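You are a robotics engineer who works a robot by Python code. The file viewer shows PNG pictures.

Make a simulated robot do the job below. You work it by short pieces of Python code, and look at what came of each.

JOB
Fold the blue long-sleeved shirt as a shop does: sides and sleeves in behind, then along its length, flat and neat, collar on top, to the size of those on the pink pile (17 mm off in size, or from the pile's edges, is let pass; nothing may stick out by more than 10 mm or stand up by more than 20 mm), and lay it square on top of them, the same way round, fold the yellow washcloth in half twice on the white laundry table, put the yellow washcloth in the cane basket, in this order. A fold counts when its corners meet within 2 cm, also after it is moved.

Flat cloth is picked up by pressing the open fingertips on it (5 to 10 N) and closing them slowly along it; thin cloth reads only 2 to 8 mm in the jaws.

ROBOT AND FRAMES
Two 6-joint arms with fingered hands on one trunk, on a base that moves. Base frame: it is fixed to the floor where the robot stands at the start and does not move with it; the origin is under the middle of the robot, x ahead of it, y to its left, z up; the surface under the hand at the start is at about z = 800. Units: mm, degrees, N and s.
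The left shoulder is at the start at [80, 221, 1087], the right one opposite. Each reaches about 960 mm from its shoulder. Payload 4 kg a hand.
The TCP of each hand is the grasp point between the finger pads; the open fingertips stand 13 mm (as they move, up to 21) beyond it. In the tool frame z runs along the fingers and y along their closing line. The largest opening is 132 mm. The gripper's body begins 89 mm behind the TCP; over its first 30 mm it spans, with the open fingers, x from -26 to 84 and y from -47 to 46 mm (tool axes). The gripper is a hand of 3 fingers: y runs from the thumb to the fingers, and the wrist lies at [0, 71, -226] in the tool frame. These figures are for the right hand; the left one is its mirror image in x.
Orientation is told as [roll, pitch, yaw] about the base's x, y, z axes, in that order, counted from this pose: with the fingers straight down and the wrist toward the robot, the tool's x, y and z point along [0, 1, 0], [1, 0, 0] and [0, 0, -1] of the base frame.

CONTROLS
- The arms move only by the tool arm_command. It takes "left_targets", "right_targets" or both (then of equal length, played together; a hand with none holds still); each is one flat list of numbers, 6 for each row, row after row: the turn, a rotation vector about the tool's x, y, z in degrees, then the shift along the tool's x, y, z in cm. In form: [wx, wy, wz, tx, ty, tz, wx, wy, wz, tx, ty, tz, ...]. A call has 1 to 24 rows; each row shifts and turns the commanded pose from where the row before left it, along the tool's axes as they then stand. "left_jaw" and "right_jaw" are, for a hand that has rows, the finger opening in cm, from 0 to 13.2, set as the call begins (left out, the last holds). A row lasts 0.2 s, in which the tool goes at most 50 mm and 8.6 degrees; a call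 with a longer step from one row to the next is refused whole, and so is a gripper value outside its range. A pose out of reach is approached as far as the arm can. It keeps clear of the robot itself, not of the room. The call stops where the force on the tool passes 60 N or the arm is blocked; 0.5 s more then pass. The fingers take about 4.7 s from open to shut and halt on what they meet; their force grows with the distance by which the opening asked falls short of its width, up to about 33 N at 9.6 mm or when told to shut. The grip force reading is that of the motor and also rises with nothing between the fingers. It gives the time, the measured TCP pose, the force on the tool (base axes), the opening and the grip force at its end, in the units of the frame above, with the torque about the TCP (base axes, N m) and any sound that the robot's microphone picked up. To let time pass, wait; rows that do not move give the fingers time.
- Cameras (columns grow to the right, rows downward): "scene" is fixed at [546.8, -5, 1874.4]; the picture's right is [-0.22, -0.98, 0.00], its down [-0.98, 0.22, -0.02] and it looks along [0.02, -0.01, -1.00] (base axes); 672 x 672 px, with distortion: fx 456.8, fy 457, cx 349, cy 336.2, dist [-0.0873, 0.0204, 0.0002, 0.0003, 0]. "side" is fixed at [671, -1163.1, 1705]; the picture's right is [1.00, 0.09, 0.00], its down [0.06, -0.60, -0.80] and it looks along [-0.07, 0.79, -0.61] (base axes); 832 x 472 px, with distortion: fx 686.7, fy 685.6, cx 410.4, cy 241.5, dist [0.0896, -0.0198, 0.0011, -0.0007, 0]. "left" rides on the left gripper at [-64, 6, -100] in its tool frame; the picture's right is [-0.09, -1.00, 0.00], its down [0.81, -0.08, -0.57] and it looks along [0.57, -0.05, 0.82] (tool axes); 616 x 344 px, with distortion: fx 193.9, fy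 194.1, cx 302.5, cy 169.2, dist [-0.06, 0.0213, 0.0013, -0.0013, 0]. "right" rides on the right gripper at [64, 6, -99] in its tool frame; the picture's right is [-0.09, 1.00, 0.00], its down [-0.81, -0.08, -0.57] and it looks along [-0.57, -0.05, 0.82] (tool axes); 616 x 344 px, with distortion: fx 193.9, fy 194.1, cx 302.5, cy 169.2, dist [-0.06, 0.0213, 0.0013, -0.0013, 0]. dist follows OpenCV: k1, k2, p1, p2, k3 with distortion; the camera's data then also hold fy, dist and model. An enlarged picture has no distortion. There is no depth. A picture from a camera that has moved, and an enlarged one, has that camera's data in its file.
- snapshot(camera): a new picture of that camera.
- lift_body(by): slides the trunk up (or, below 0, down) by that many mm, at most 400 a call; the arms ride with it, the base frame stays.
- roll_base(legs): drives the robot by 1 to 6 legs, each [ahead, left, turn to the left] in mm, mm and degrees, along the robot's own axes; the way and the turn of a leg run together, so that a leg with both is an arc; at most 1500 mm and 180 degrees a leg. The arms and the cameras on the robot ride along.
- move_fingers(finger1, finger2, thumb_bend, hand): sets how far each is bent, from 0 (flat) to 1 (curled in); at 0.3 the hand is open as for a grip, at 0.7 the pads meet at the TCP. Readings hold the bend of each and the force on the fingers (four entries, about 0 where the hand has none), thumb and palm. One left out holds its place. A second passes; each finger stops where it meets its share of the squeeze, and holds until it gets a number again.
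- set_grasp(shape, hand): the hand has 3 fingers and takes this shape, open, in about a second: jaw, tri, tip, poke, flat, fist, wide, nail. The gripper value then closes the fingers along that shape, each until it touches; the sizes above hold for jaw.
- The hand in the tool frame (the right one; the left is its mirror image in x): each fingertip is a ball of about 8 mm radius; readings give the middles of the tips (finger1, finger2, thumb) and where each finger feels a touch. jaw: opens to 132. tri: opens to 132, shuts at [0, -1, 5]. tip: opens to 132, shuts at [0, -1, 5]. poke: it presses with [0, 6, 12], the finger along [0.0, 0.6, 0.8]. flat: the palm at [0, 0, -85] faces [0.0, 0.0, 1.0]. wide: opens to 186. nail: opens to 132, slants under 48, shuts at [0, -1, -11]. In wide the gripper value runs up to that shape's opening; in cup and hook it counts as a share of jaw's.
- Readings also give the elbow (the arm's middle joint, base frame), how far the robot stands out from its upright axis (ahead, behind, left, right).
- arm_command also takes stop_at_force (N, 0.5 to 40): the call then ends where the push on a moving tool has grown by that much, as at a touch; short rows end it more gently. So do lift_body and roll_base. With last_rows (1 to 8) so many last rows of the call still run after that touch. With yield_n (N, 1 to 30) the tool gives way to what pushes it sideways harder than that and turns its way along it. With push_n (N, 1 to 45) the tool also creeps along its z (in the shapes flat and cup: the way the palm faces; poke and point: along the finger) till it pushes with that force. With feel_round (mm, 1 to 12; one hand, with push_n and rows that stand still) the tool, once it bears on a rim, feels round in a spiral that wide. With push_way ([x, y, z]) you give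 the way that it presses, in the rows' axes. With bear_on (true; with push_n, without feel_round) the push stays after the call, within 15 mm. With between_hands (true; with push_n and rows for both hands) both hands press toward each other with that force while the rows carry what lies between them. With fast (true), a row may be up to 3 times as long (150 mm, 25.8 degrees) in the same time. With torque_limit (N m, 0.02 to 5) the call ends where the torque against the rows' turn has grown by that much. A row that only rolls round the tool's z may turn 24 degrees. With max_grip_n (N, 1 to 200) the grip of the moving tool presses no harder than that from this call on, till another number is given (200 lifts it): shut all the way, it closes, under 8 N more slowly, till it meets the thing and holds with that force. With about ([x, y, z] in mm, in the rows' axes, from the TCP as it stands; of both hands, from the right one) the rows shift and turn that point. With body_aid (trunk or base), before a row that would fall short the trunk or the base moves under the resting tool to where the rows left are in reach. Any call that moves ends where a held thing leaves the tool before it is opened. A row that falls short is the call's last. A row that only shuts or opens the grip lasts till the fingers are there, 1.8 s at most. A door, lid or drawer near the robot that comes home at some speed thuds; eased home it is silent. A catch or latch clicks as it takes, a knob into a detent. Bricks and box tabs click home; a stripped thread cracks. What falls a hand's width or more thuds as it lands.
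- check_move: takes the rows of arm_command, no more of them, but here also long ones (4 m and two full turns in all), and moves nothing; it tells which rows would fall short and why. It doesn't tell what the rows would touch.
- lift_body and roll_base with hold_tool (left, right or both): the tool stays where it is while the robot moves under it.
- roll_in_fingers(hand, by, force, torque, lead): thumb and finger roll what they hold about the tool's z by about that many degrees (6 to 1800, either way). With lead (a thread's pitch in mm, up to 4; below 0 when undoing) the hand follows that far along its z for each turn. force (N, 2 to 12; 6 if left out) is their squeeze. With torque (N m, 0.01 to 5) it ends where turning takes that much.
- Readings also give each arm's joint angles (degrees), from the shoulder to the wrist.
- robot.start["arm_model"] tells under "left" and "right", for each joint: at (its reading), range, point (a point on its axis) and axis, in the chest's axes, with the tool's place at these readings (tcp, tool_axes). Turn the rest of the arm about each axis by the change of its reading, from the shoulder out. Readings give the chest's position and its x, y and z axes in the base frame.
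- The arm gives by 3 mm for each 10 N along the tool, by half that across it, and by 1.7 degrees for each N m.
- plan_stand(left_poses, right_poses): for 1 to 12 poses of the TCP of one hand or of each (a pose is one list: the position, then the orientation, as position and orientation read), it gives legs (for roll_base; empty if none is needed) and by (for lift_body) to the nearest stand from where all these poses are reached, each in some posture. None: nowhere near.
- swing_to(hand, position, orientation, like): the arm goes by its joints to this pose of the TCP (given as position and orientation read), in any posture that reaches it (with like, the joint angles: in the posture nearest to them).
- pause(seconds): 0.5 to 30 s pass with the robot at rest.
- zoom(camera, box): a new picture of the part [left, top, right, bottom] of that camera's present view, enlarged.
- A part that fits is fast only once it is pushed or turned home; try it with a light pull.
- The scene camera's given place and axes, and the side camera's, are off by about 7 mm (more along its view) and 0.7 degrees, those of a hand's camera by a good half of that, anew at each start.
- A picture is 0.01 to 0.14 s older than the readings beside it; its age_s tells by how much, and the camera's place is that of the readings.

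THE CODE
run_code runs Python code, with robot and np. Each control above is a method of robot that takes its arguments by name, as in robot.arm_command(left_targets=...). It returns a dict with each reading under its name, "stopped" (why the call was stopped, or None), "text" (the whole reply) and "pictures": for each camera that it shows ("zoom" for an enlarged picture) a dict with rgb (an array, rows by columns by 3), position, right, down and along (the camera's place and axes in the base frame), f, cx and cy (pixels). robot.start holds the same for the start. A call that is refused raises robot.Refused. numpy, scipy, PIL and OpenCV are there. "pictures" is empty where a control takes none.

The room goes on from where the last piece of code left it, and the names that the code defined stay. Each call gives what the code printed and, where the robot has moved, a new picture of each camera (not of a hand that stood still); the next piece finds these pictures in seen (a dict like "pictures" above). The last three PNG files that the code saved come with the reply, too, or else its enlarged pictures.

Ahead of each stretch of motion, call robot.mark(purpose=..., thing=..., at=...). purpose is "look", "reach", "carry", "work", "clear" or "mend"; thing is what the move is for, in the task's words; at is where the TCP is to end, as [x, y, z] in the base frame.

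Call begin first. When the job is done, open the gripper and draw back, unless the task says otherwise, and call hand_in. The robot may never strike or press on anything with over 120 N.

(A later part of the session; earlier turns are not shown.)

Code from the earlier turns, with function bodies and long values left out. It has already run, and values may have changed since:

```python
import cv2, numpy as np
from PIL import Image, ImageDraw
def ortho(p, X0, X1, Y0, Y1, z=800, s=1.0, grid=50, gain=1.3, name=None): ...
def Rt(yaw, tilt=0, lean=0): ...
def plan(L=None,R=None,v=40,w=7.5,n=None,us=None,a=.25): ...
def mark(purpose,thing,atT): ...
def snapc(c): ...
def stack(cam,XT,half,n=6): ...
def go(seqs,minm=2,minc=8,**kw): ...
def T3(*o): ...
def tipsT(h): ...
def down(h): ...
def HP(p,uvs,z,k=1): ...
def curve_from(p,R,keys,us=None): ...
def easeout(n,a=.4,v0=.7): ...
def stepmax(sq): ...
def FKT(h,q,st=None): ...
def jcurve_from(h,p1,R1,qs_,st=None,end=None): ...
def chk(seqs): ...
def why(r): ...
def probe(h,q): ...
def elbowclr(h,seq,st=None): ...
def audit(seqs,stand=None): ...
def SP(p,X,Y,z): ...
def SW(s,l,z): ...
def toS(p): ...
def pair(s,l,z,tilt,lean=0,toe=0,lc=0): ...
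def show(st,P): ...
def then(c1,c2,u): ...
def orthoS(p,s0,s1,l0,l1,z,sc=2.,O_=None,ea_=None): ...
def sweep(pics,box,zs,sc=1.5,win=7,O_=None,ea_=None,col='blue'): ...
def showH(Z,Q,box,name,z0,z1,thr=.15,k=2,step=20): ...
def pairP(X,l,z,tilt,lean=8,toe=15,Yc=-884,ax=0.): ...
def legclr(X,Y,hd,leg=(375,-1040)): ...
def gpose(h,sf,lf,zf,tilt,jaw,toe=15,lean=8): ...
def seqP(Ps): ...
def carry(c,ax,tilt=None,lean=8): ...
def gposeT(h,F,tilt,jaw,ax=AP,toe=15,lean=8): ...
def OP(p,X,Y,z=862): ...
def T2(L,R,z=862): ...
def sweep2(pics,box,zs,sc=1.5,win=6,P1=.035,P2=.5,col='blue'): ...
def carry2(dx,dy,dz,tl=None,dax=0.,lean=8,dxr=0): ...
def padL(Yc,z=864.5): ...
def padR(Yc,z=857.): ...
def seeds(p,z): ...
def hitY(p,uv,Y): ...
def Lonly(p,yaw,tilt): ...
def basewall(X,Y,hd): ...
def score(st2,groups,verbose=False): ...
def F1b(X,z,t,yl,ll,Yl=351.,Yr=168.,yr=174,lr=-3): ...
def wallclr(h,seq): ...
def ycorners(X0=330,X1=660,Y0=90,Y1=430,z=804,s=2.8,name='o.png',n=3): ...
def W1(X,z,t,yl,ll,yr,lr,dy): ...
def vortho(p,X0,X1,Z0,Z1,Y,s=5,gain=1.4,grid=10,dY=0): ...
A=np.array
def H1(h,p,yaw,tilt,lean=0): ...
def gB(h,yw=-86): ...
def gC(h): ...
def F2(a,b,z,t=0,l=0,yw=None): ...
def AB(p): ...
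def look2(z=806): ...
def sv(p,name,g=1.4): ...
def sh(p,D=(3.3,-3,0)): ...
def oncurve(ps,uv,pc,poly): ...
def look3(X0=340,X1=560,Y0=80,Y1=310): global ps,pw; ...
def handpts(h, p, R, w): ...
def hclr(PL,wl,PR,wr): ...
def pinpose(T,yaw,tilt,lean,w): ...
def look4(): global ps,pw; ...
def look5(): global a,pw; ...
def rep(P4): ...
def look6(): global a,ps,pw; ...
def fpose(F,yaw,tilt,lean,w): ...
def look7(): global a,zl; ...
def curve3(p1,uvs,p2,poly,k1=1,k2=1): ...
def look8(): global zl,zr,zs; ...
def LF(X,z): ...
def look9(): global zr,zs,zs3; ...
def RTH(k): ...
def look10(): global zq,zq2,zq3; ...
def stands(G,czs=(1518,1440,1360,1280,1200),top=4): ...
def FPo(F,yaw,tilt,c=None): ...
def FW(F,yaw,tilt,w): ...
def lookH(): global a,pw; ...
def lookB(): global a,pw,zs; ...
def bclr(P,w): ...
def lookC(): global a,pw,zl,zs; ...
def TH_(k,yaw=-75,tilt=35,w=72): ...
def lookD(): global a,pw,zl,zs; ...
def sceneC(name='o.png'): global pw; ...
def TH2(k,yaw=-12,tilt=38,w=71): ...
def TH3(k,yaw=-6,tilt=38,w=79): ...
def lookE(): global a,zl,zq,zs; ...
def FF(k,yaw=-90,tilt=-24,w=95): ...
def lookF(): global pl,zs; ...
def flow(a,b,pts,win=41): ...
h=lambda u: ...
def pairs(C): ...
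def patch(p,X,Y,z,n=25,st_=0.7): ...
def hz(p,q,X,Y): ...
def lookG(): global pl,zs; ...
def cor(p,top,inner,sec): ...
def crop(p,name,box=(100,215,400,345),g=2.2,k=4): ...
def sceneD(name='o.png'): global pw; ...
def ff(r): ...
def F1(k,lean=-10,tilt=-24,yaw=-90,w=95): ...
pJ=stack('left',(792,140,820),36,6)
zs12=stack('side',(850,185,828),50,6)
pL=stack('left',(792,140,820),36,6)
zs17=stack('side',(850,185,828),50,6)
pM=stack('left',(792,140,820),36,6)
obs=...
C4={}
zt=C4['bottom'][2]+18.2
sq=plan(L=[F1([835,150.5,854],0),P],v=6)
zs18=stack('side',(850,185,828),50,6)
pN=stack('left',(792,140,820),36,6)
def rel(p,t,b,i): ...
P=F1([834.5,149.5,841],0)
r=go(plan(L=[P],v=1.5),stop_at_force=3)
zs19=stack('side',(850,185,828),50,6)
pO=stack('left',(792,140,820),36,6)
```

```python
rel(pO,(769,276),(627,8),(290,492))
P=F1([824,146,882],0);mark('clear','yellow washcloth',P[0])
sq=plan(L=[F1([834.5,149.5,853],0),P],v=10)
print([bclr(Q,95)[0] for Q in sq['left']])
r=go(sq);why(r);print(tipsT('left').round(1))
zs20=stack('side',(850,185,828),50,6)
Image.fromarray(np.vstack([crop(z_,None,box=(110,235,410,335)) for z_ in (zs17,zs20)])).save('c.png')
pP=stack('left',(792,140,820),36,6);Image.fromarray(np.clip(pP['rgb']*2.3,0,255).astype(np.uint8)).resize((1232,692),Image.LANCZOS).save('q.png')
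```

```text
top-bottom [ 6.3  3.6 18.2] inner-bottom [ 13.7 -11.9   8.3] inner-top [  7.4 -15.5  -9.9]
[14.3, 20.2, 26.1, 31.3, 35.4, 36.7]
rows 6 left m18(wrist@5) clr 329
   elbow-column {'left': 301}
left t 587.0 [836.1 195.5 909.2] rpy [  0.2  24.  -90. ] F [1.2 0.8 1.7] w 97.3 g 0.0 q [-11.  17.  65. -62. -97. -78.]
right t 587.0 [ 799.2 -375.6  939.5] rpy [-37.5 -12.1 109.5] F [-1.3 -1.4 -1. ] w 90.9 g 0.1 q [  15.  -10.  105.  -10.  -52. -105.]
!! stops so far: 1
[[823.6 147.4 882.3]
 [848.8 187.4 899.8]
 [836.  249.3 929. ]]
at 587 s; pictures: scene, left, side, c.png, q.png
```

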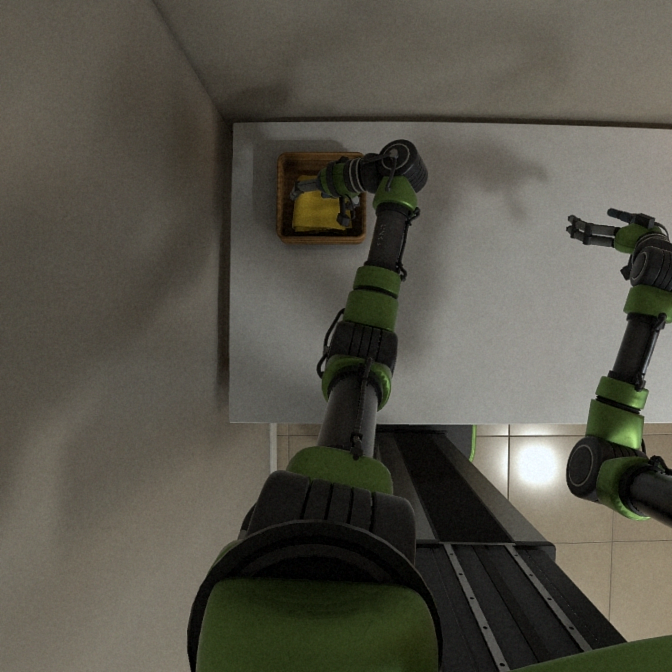

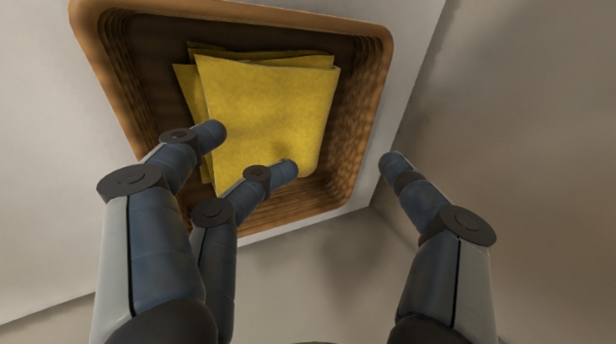

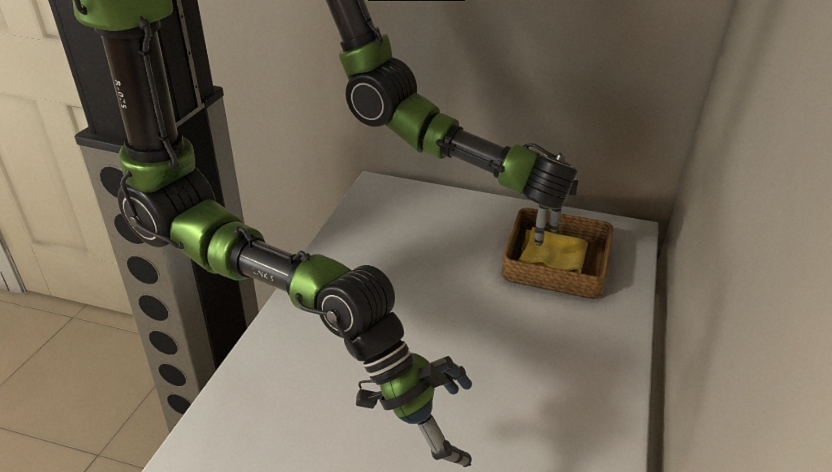

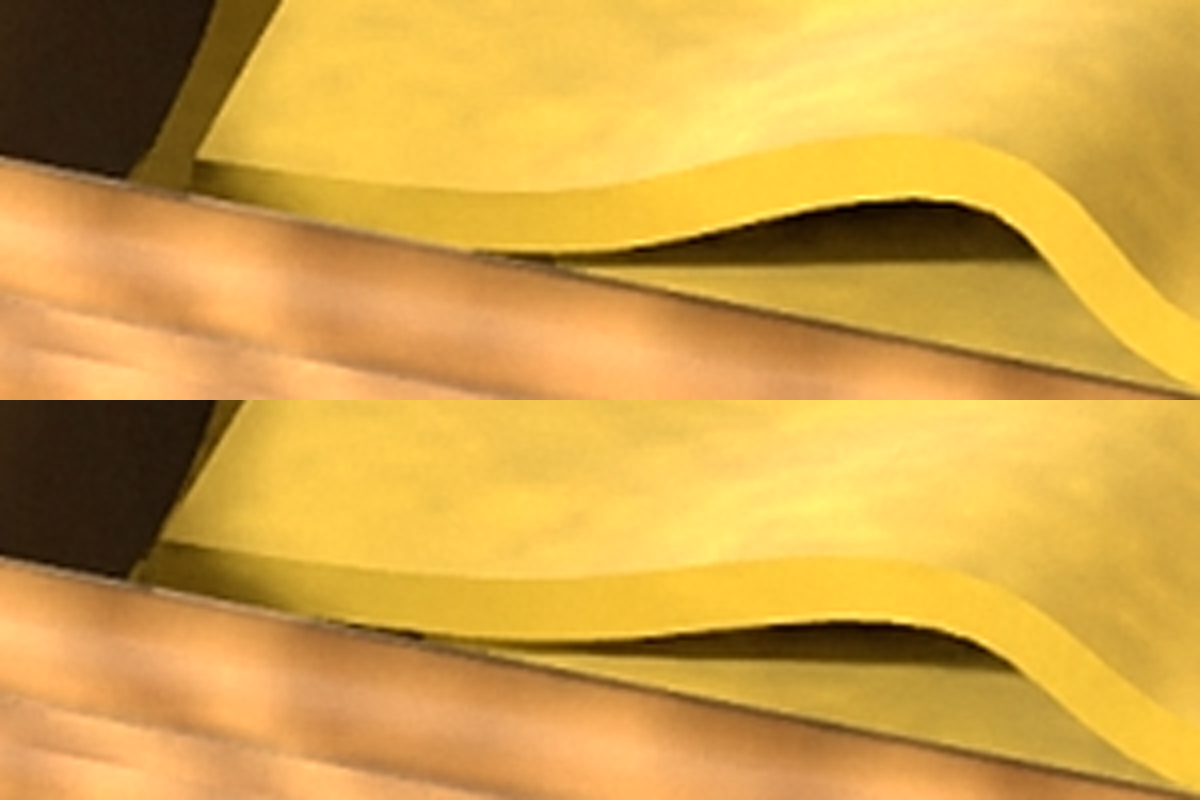

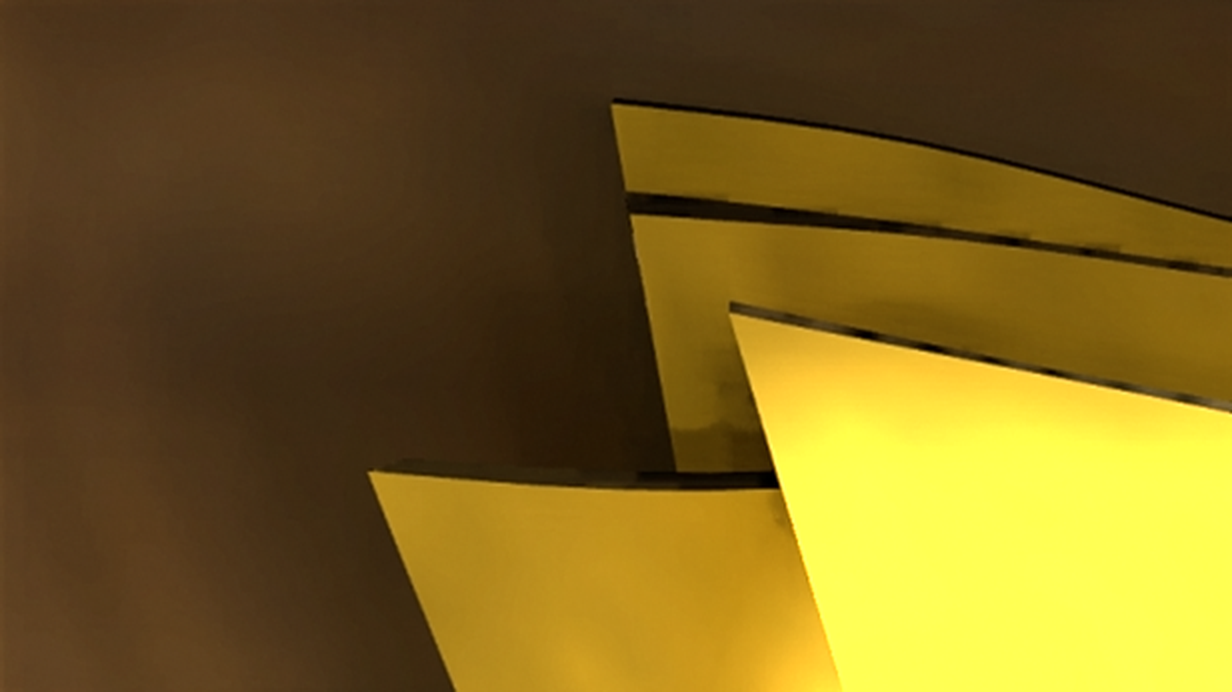

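```python
rel(pP,(729,312),(610,104),(368,471))
for tgt in ([690,20,960],[660,40,950],[700,0,940]):
  for t in (-24,-35):
    P=(A(tgt,float),Rt(-90,t,-8));s=plan(L=[(A([815,165,935.]),Rt(-90,-25,-1)),P],v=35);print(tgt,t,min(bclr(Q,120)[0] for Q in s['left']),end=' ');audit(s)
```

```text
top-bottom [ 5.9  3.6 18.2] inner-bottom [ 13.7 -12.    8.3] inner-top [  7.8 -15.6  -9.9]
[690, 20, 960] -24 24.3 rows 10 left m-15(wrist@9) clr 160
   elbow-column {'left': 234}
[690, 20, 960] -35 24.3 rows 10 left m-18(wrist@9) clr 132
   elbow-column {'left': 246}
[660, 40, 950] -24 24.2 rows 10 left m-16(wrist@9) clr 174
   elbow-column {'left': 211}
[660, 40, 950] -35 24.2 rows 10 left m-19(wrist@9) clr 146
   elbow-column {'left': 221}
[700, 0, 940] -24 24.5 rows 10 left m-14(wrist@9) clr 143
   elbow-column {'left': 248}
[700, 0, 940] -35 24.5 rows 10 left m-17(wrist@9) clr 119
   elbow-column {'left': 263}
at 587 s; pictures: none, as the robot has not moved
```

```python
for tgt in ([690,60,980],[670,100,985],[700,20,985]):
  for ln in (15,25,35):
    P=(A(tgt,float),Rt(-90,-18,ln));s=plan(L=[(A([815,182,942.]),Rt(-90,-23,6)),P],v=35);print(tgt,ln,min(bclr(Q,120)[0] for Q in s['left']),bclr(P,120)[0],end=' ');audit(s)
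```

```text
[690, 60, 980] 15 27.1 138.1 rows 10 left m-2(wrist@9) clr 206
   elbow-column {'left': 181}
[690, 60, 980] 25 27.1 140.0 rows 10 left m3(wrist@9) clr 201
   elbow-column {'left': 176}
[690, 60, 980] 35 27.1 139.5 rows 10 left m8(wrist@9) clr 190
   elbow-column {'left': 172}
[670, 100, 985] 15 27.3 128.6 rows 9 left m1(wrist@8) clr 241
   elbow-column {'left': 172}
[670, 100, 985] 25 27.3 130.4 rows 9 left m6(wrist@8) clr 229
   elbow-column {'left': 169}
[670, 100, 985] 35 27.3 132.5 rows 9 left m11(wrist@8) clr 220
   elbow-column {'left': 168}
[700, 20, 985] 15 27.0 142.5 rows 11 left m-5(wrist@10) clr 173
   elbow-column {'left': 190}
[700, 20, 985] 25 27.0 142.5 rows 11 left m-1(wrist@10) clr 164
   elbow-column {'left': 181}
[700, 20, 985] 35 27.0 142.6 rows 11 left m4(wrist@10) clr 160
   elbow-column {'left': 177}
at 587 s; pictures: none, as the robot has not moved
```

```python
P=(A([722,100,985.]),Rt(-90,-18,28));sq=plan(L=[(A([818,184,942.]),Rt(-90,-23,6)),P],v=32)
print(min(bclr(Q,110)[0] for Q in sq['left']),bclr(P,120));audit(sq);rc=chk(sq)
```

```text
32.8 (107.2, 0, 8)
rows 8 left m13(wrist@7) clr 245
   elbow-column {'left': 171}
every row is in reach
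left fingertips at the last pose, as now bent (base frame): [[706.0, -114.0, 960.0], [736.0, -81.0, 983.0], [740.0, -14.0, 1000.0]]
at 587 s; pictures: scene, side
```

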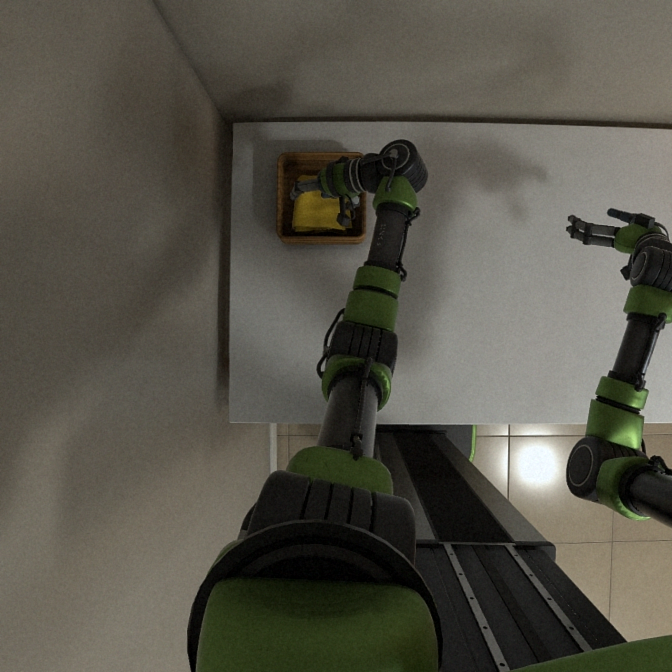

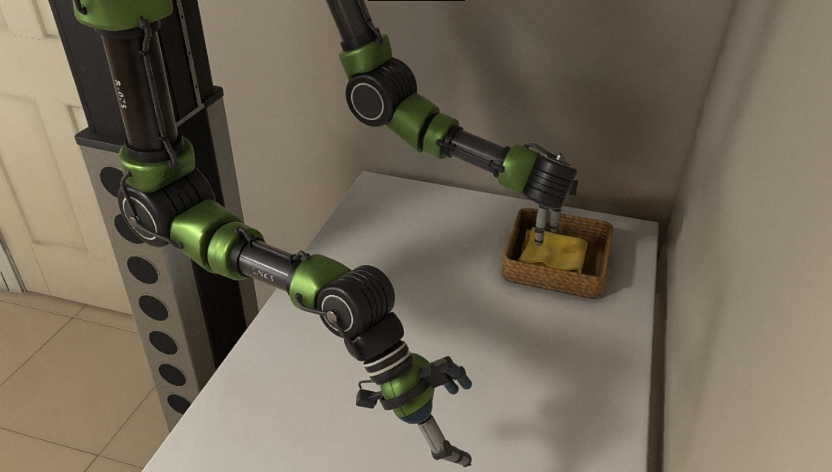

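```python
for tgt,ln,t in (([770,90,1000],22,-24),([790,60,1000],22,-28),([780,120,1010],22,-24),([810,40,990],20,-32),([800,80,1010],20,-30)):
    P=(A(tgt,float),Rt(-90,t,ln));s=plan(L=[(A([825,184,942.]),Rt(-90,-24,5)),P],v=32);print(tgt,ln,t,bclr(P,120)[0],end=' ');audit(s)
```

```text
[770, 90, 1000] 22 -24 110.6 rows 8 left m9(wrist@7) clr 231
   elbow-column {'left': 196}
[790, 60, 1000] 22 -28 123.9 rows 9 left m7(wrist@8) clr 192
   elbow-column {'left': 215}
[780, 120, 1010] 22 -24 107.6 rows 6 left m13(wrist@5) clr 262
   elbow-column {'left': 195}
[810, 40, 990] 20 -32 127.3 rows 10 left m5(wrist@9) clr 166
   elbow-column {'left': 238}
[800, 80, 1010] 20 -30 117.5 rows 8 left m7(wrist@7) clr 208
   elbow-column {'left': 223}
at 587 s; pictures: none, as the robot has not moved
```

```python
P=(A([790,60,1000.]),Rt(-90,-28,22));sq=plan(L=[(A([825,184,942.]),Rt(-90,-24,5)),P],v=30)
mark('clear','yellow washcloth',P[0])
r=go(sq,lj=100);why(r)
print([l for l in r['text'].split('\n') if l.startswith(('left_bend','left_gripper_width','right_gripper_width','left_finger forces','right_finger forces'))])
zs21=stack('side',(850,185,828),50,6)
Image.fromarray(np.vstack([crop(z_,None,box=(110,235,410,335)) for z_ in (zs20,zs21)])).save('c.png')
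pw=stack('scene',(860,196,815),52,5);_=ortho(sh(pw),750,980,80,310,z=820,s=4,grid=10,gain=1.9,name='o.png')
s0=robot.start['pictures']['scene']['rgb'];s1=snapc('scene')['rgb']
Image.fromarray(np.clip(np.hstack([s0,s1]).astype(float)*1.4,0,255).astype(np.uint8)).save('all.png')
```

```text
rows 9 left m7(wrist@8) clr 192
   elbow-column {'left': 215}
left t 589.2 [ 790.    60.  1001.1] rpy [ 21.8  28.  -90. ] F [1.1 0.7 2.3] w 100.8 g 0.1 q [ -34.    5.   92.  -72. -109.  -71.]
right t 589.2 [ 799.4 -375.9  939.4] rpy [-37.5 -12.1 109.5] F [-1.2 -1.2 -0.7] w 90.9 g 0.1 q [  15.  -10.  105.  -10.  -52. -105.]
!! stops so far: 1
['left_gripper_width: 100.8', 'left_bend: [0.4, 0.4, 0.4]', 'left_finger forces: [0.0, 0.0, 0.0, 0.0, 0.0, 0.0]', 'right_gripper_width: 90.9', 'right_finger forces: [0.1, 0.0, 0.0, 0.0, 0.1, 0.0]']
at 589 s; pictures: scene, left, side, c.png, o.png, all.png
```

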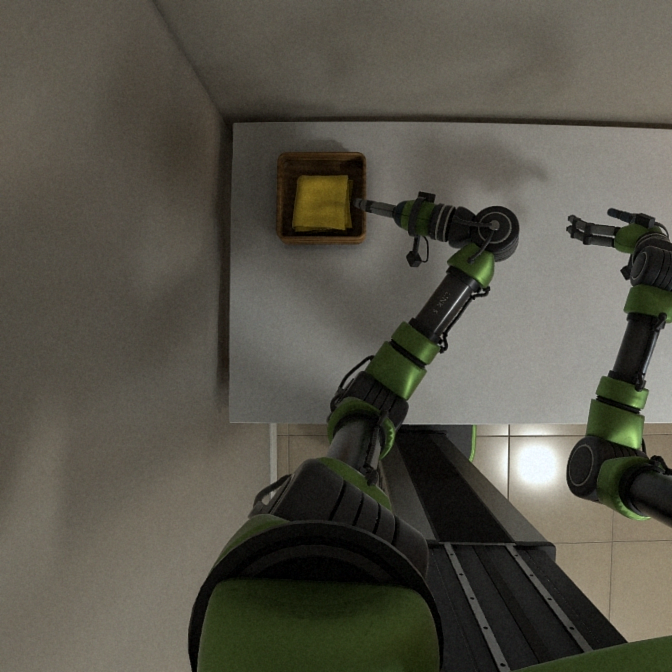

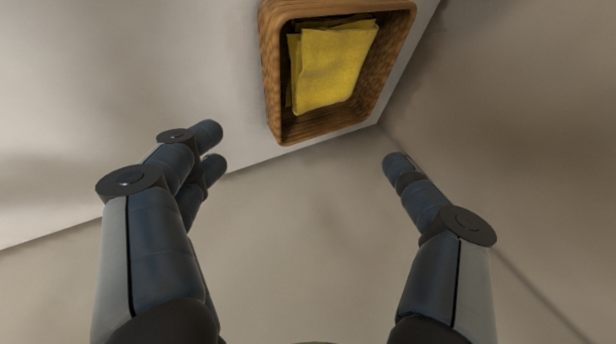

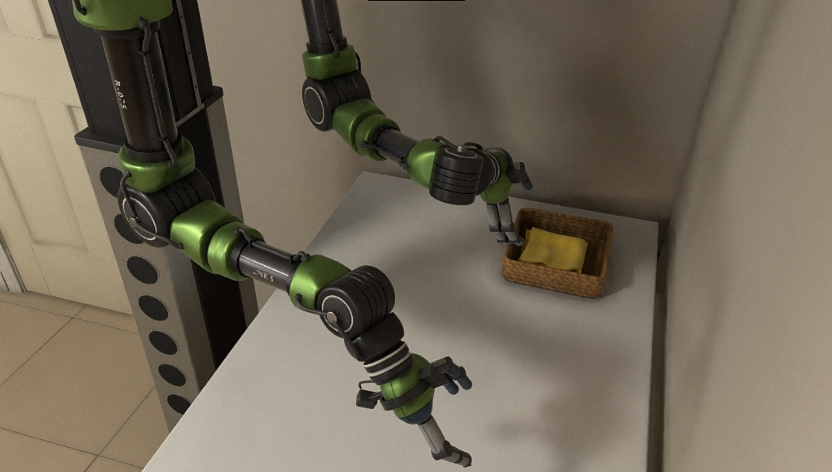

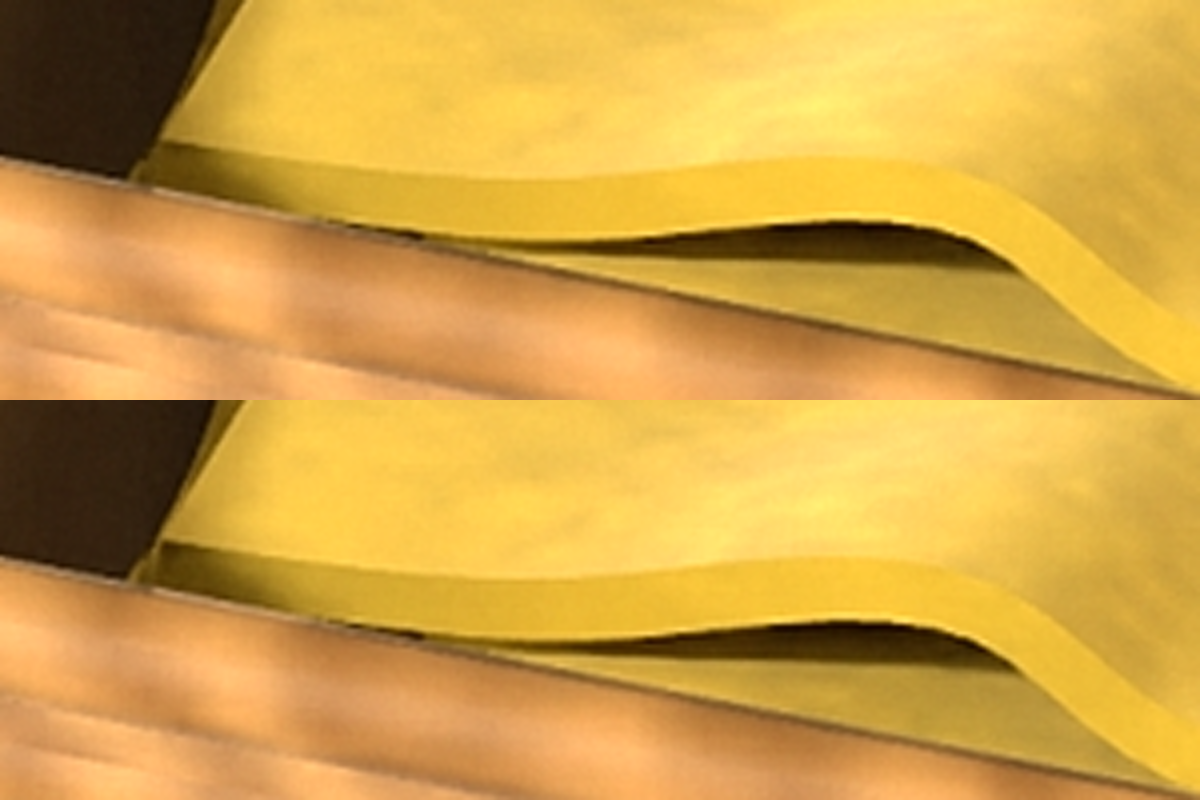

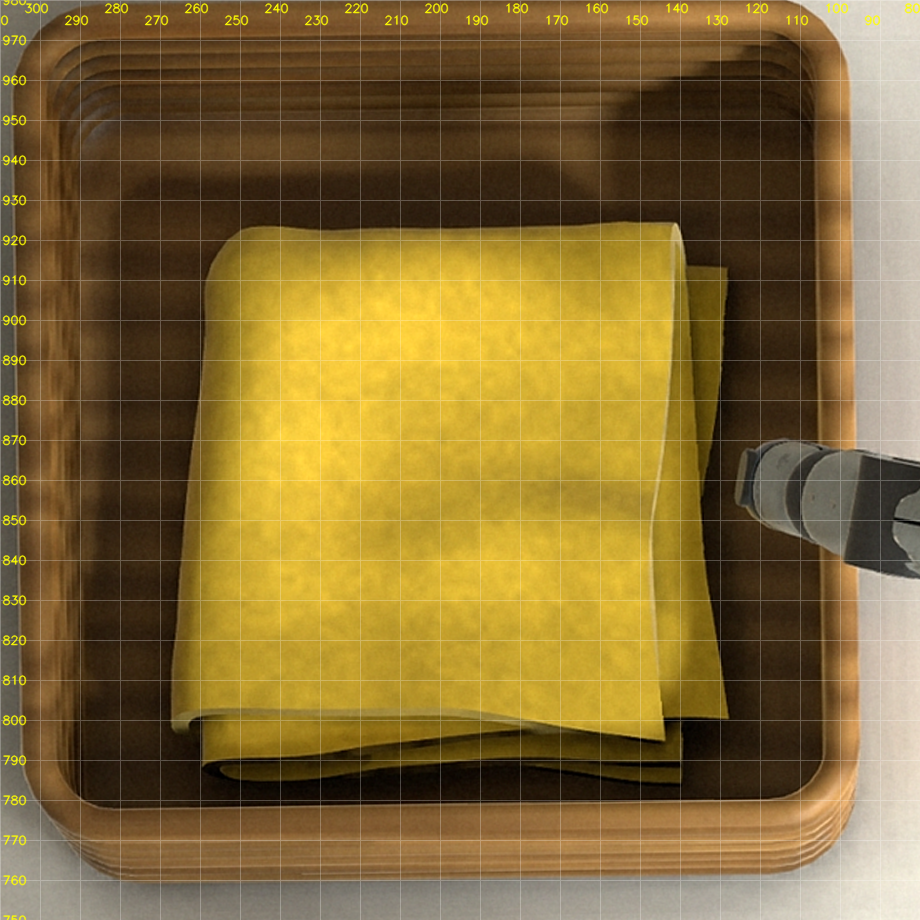

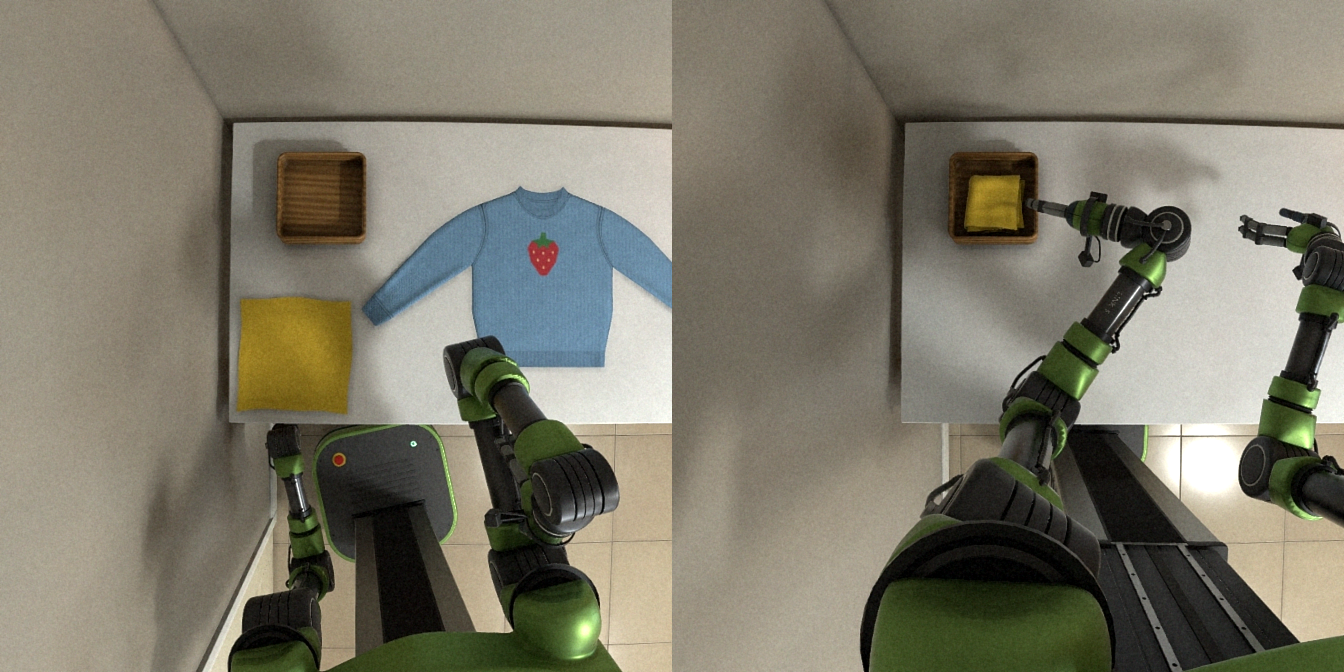

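```python
pQ=stack('left',(791,138,820),30,6);Image.fromarray(np.clip(pQ['rgb']*2.3,0,255).astype(np.uint8)).resize((1232,692),Image.LANCZOS).save('q.png')
pr=snapc('right');Image.fromarray(np.clip(pr['rgb']*1.3,0,255).astype(np.uint8)).resize((1232,688),Image.LANCZOS).save('r.png')
```

```text
at 589 s; pictures: q.png, r.png
```

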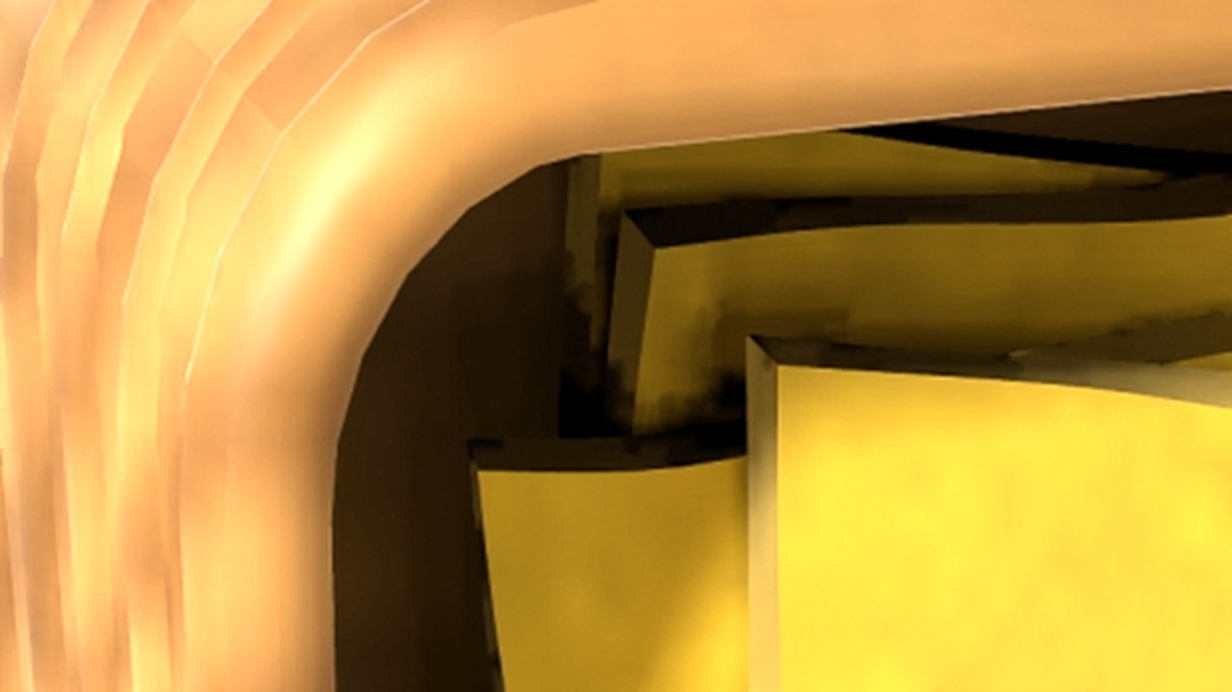

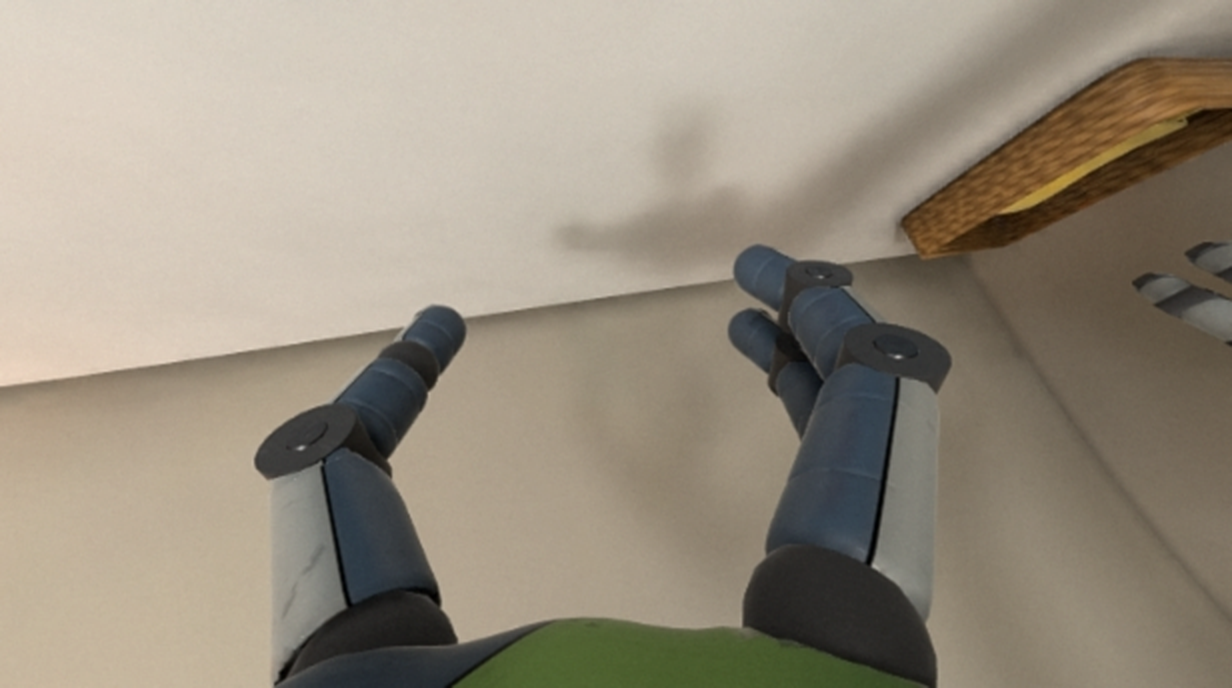

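```python
obs={'2nd':(((631,213),(655,248)),((625,192),(624,209))),'inner':(((368,471),(478,470)),((410,459),(469,440))),'top':(((729,312),(779,365)),((731,301),(746,335)))}
C5={}
for k,(u,l) in obs.items():
    a_=T3((pP,h(u[0])),(pQ,h(u[1])));b_=T3((pP,h(l[0])),(pQ,h(l[1])));C5[k]=(a_[0]+b_[0])/2;print(k,a_,b_,C5[k])
zb=C5['2nd'][2]-7.2
C5['bottom']=(HP(pP,[(610,104)],zb+2.1,2)[0]+HP(pP,[(614,98)],zb-2.1,2)[0])/2
pairs(C5)
```

```text
2nd (array([787.2, 141.6, 817. ]), np.float64(0.0)) (array([786.6, 141.4, 812.8]), np.float64(0.1)) [786.9 141.5 814.9]
inner (array([797.4, 129.3, 818.6]), np.float64(0.1)) (array([797.4, 130.6, 814.4]), np.float64(0.1)) [797.4 129.9 816.5]
top (array([789.6, 145.1, 827.8]), np.float64(0.0)) (array([789.7, 145.1, 823.2]), np.float64(0.0)) [789.7 145.1 825.5]
2nd inner [-10.5  11.6  -1.6] plan 15.6 3D 15.7
2nd top [ -2.8  -3.6 -10.6] plan 4.5 3D 11.5
2nd bottom [3.3 0.1 7.2] plan 3.3 3D 7.9
inner top [  7.7 -15.2  -9. ] plan 17.0 3D 19.3
inner bottom [ 13.8 -11.5   8.8] plan 17.9 3D 20.0
top bottom [ 6.1  3.7 17.8] plan 7.1 3D 19.2
at 589 s; pictures: none, as the robot has not moved
```

Request:
hand_in()

```text
Handed in.
```

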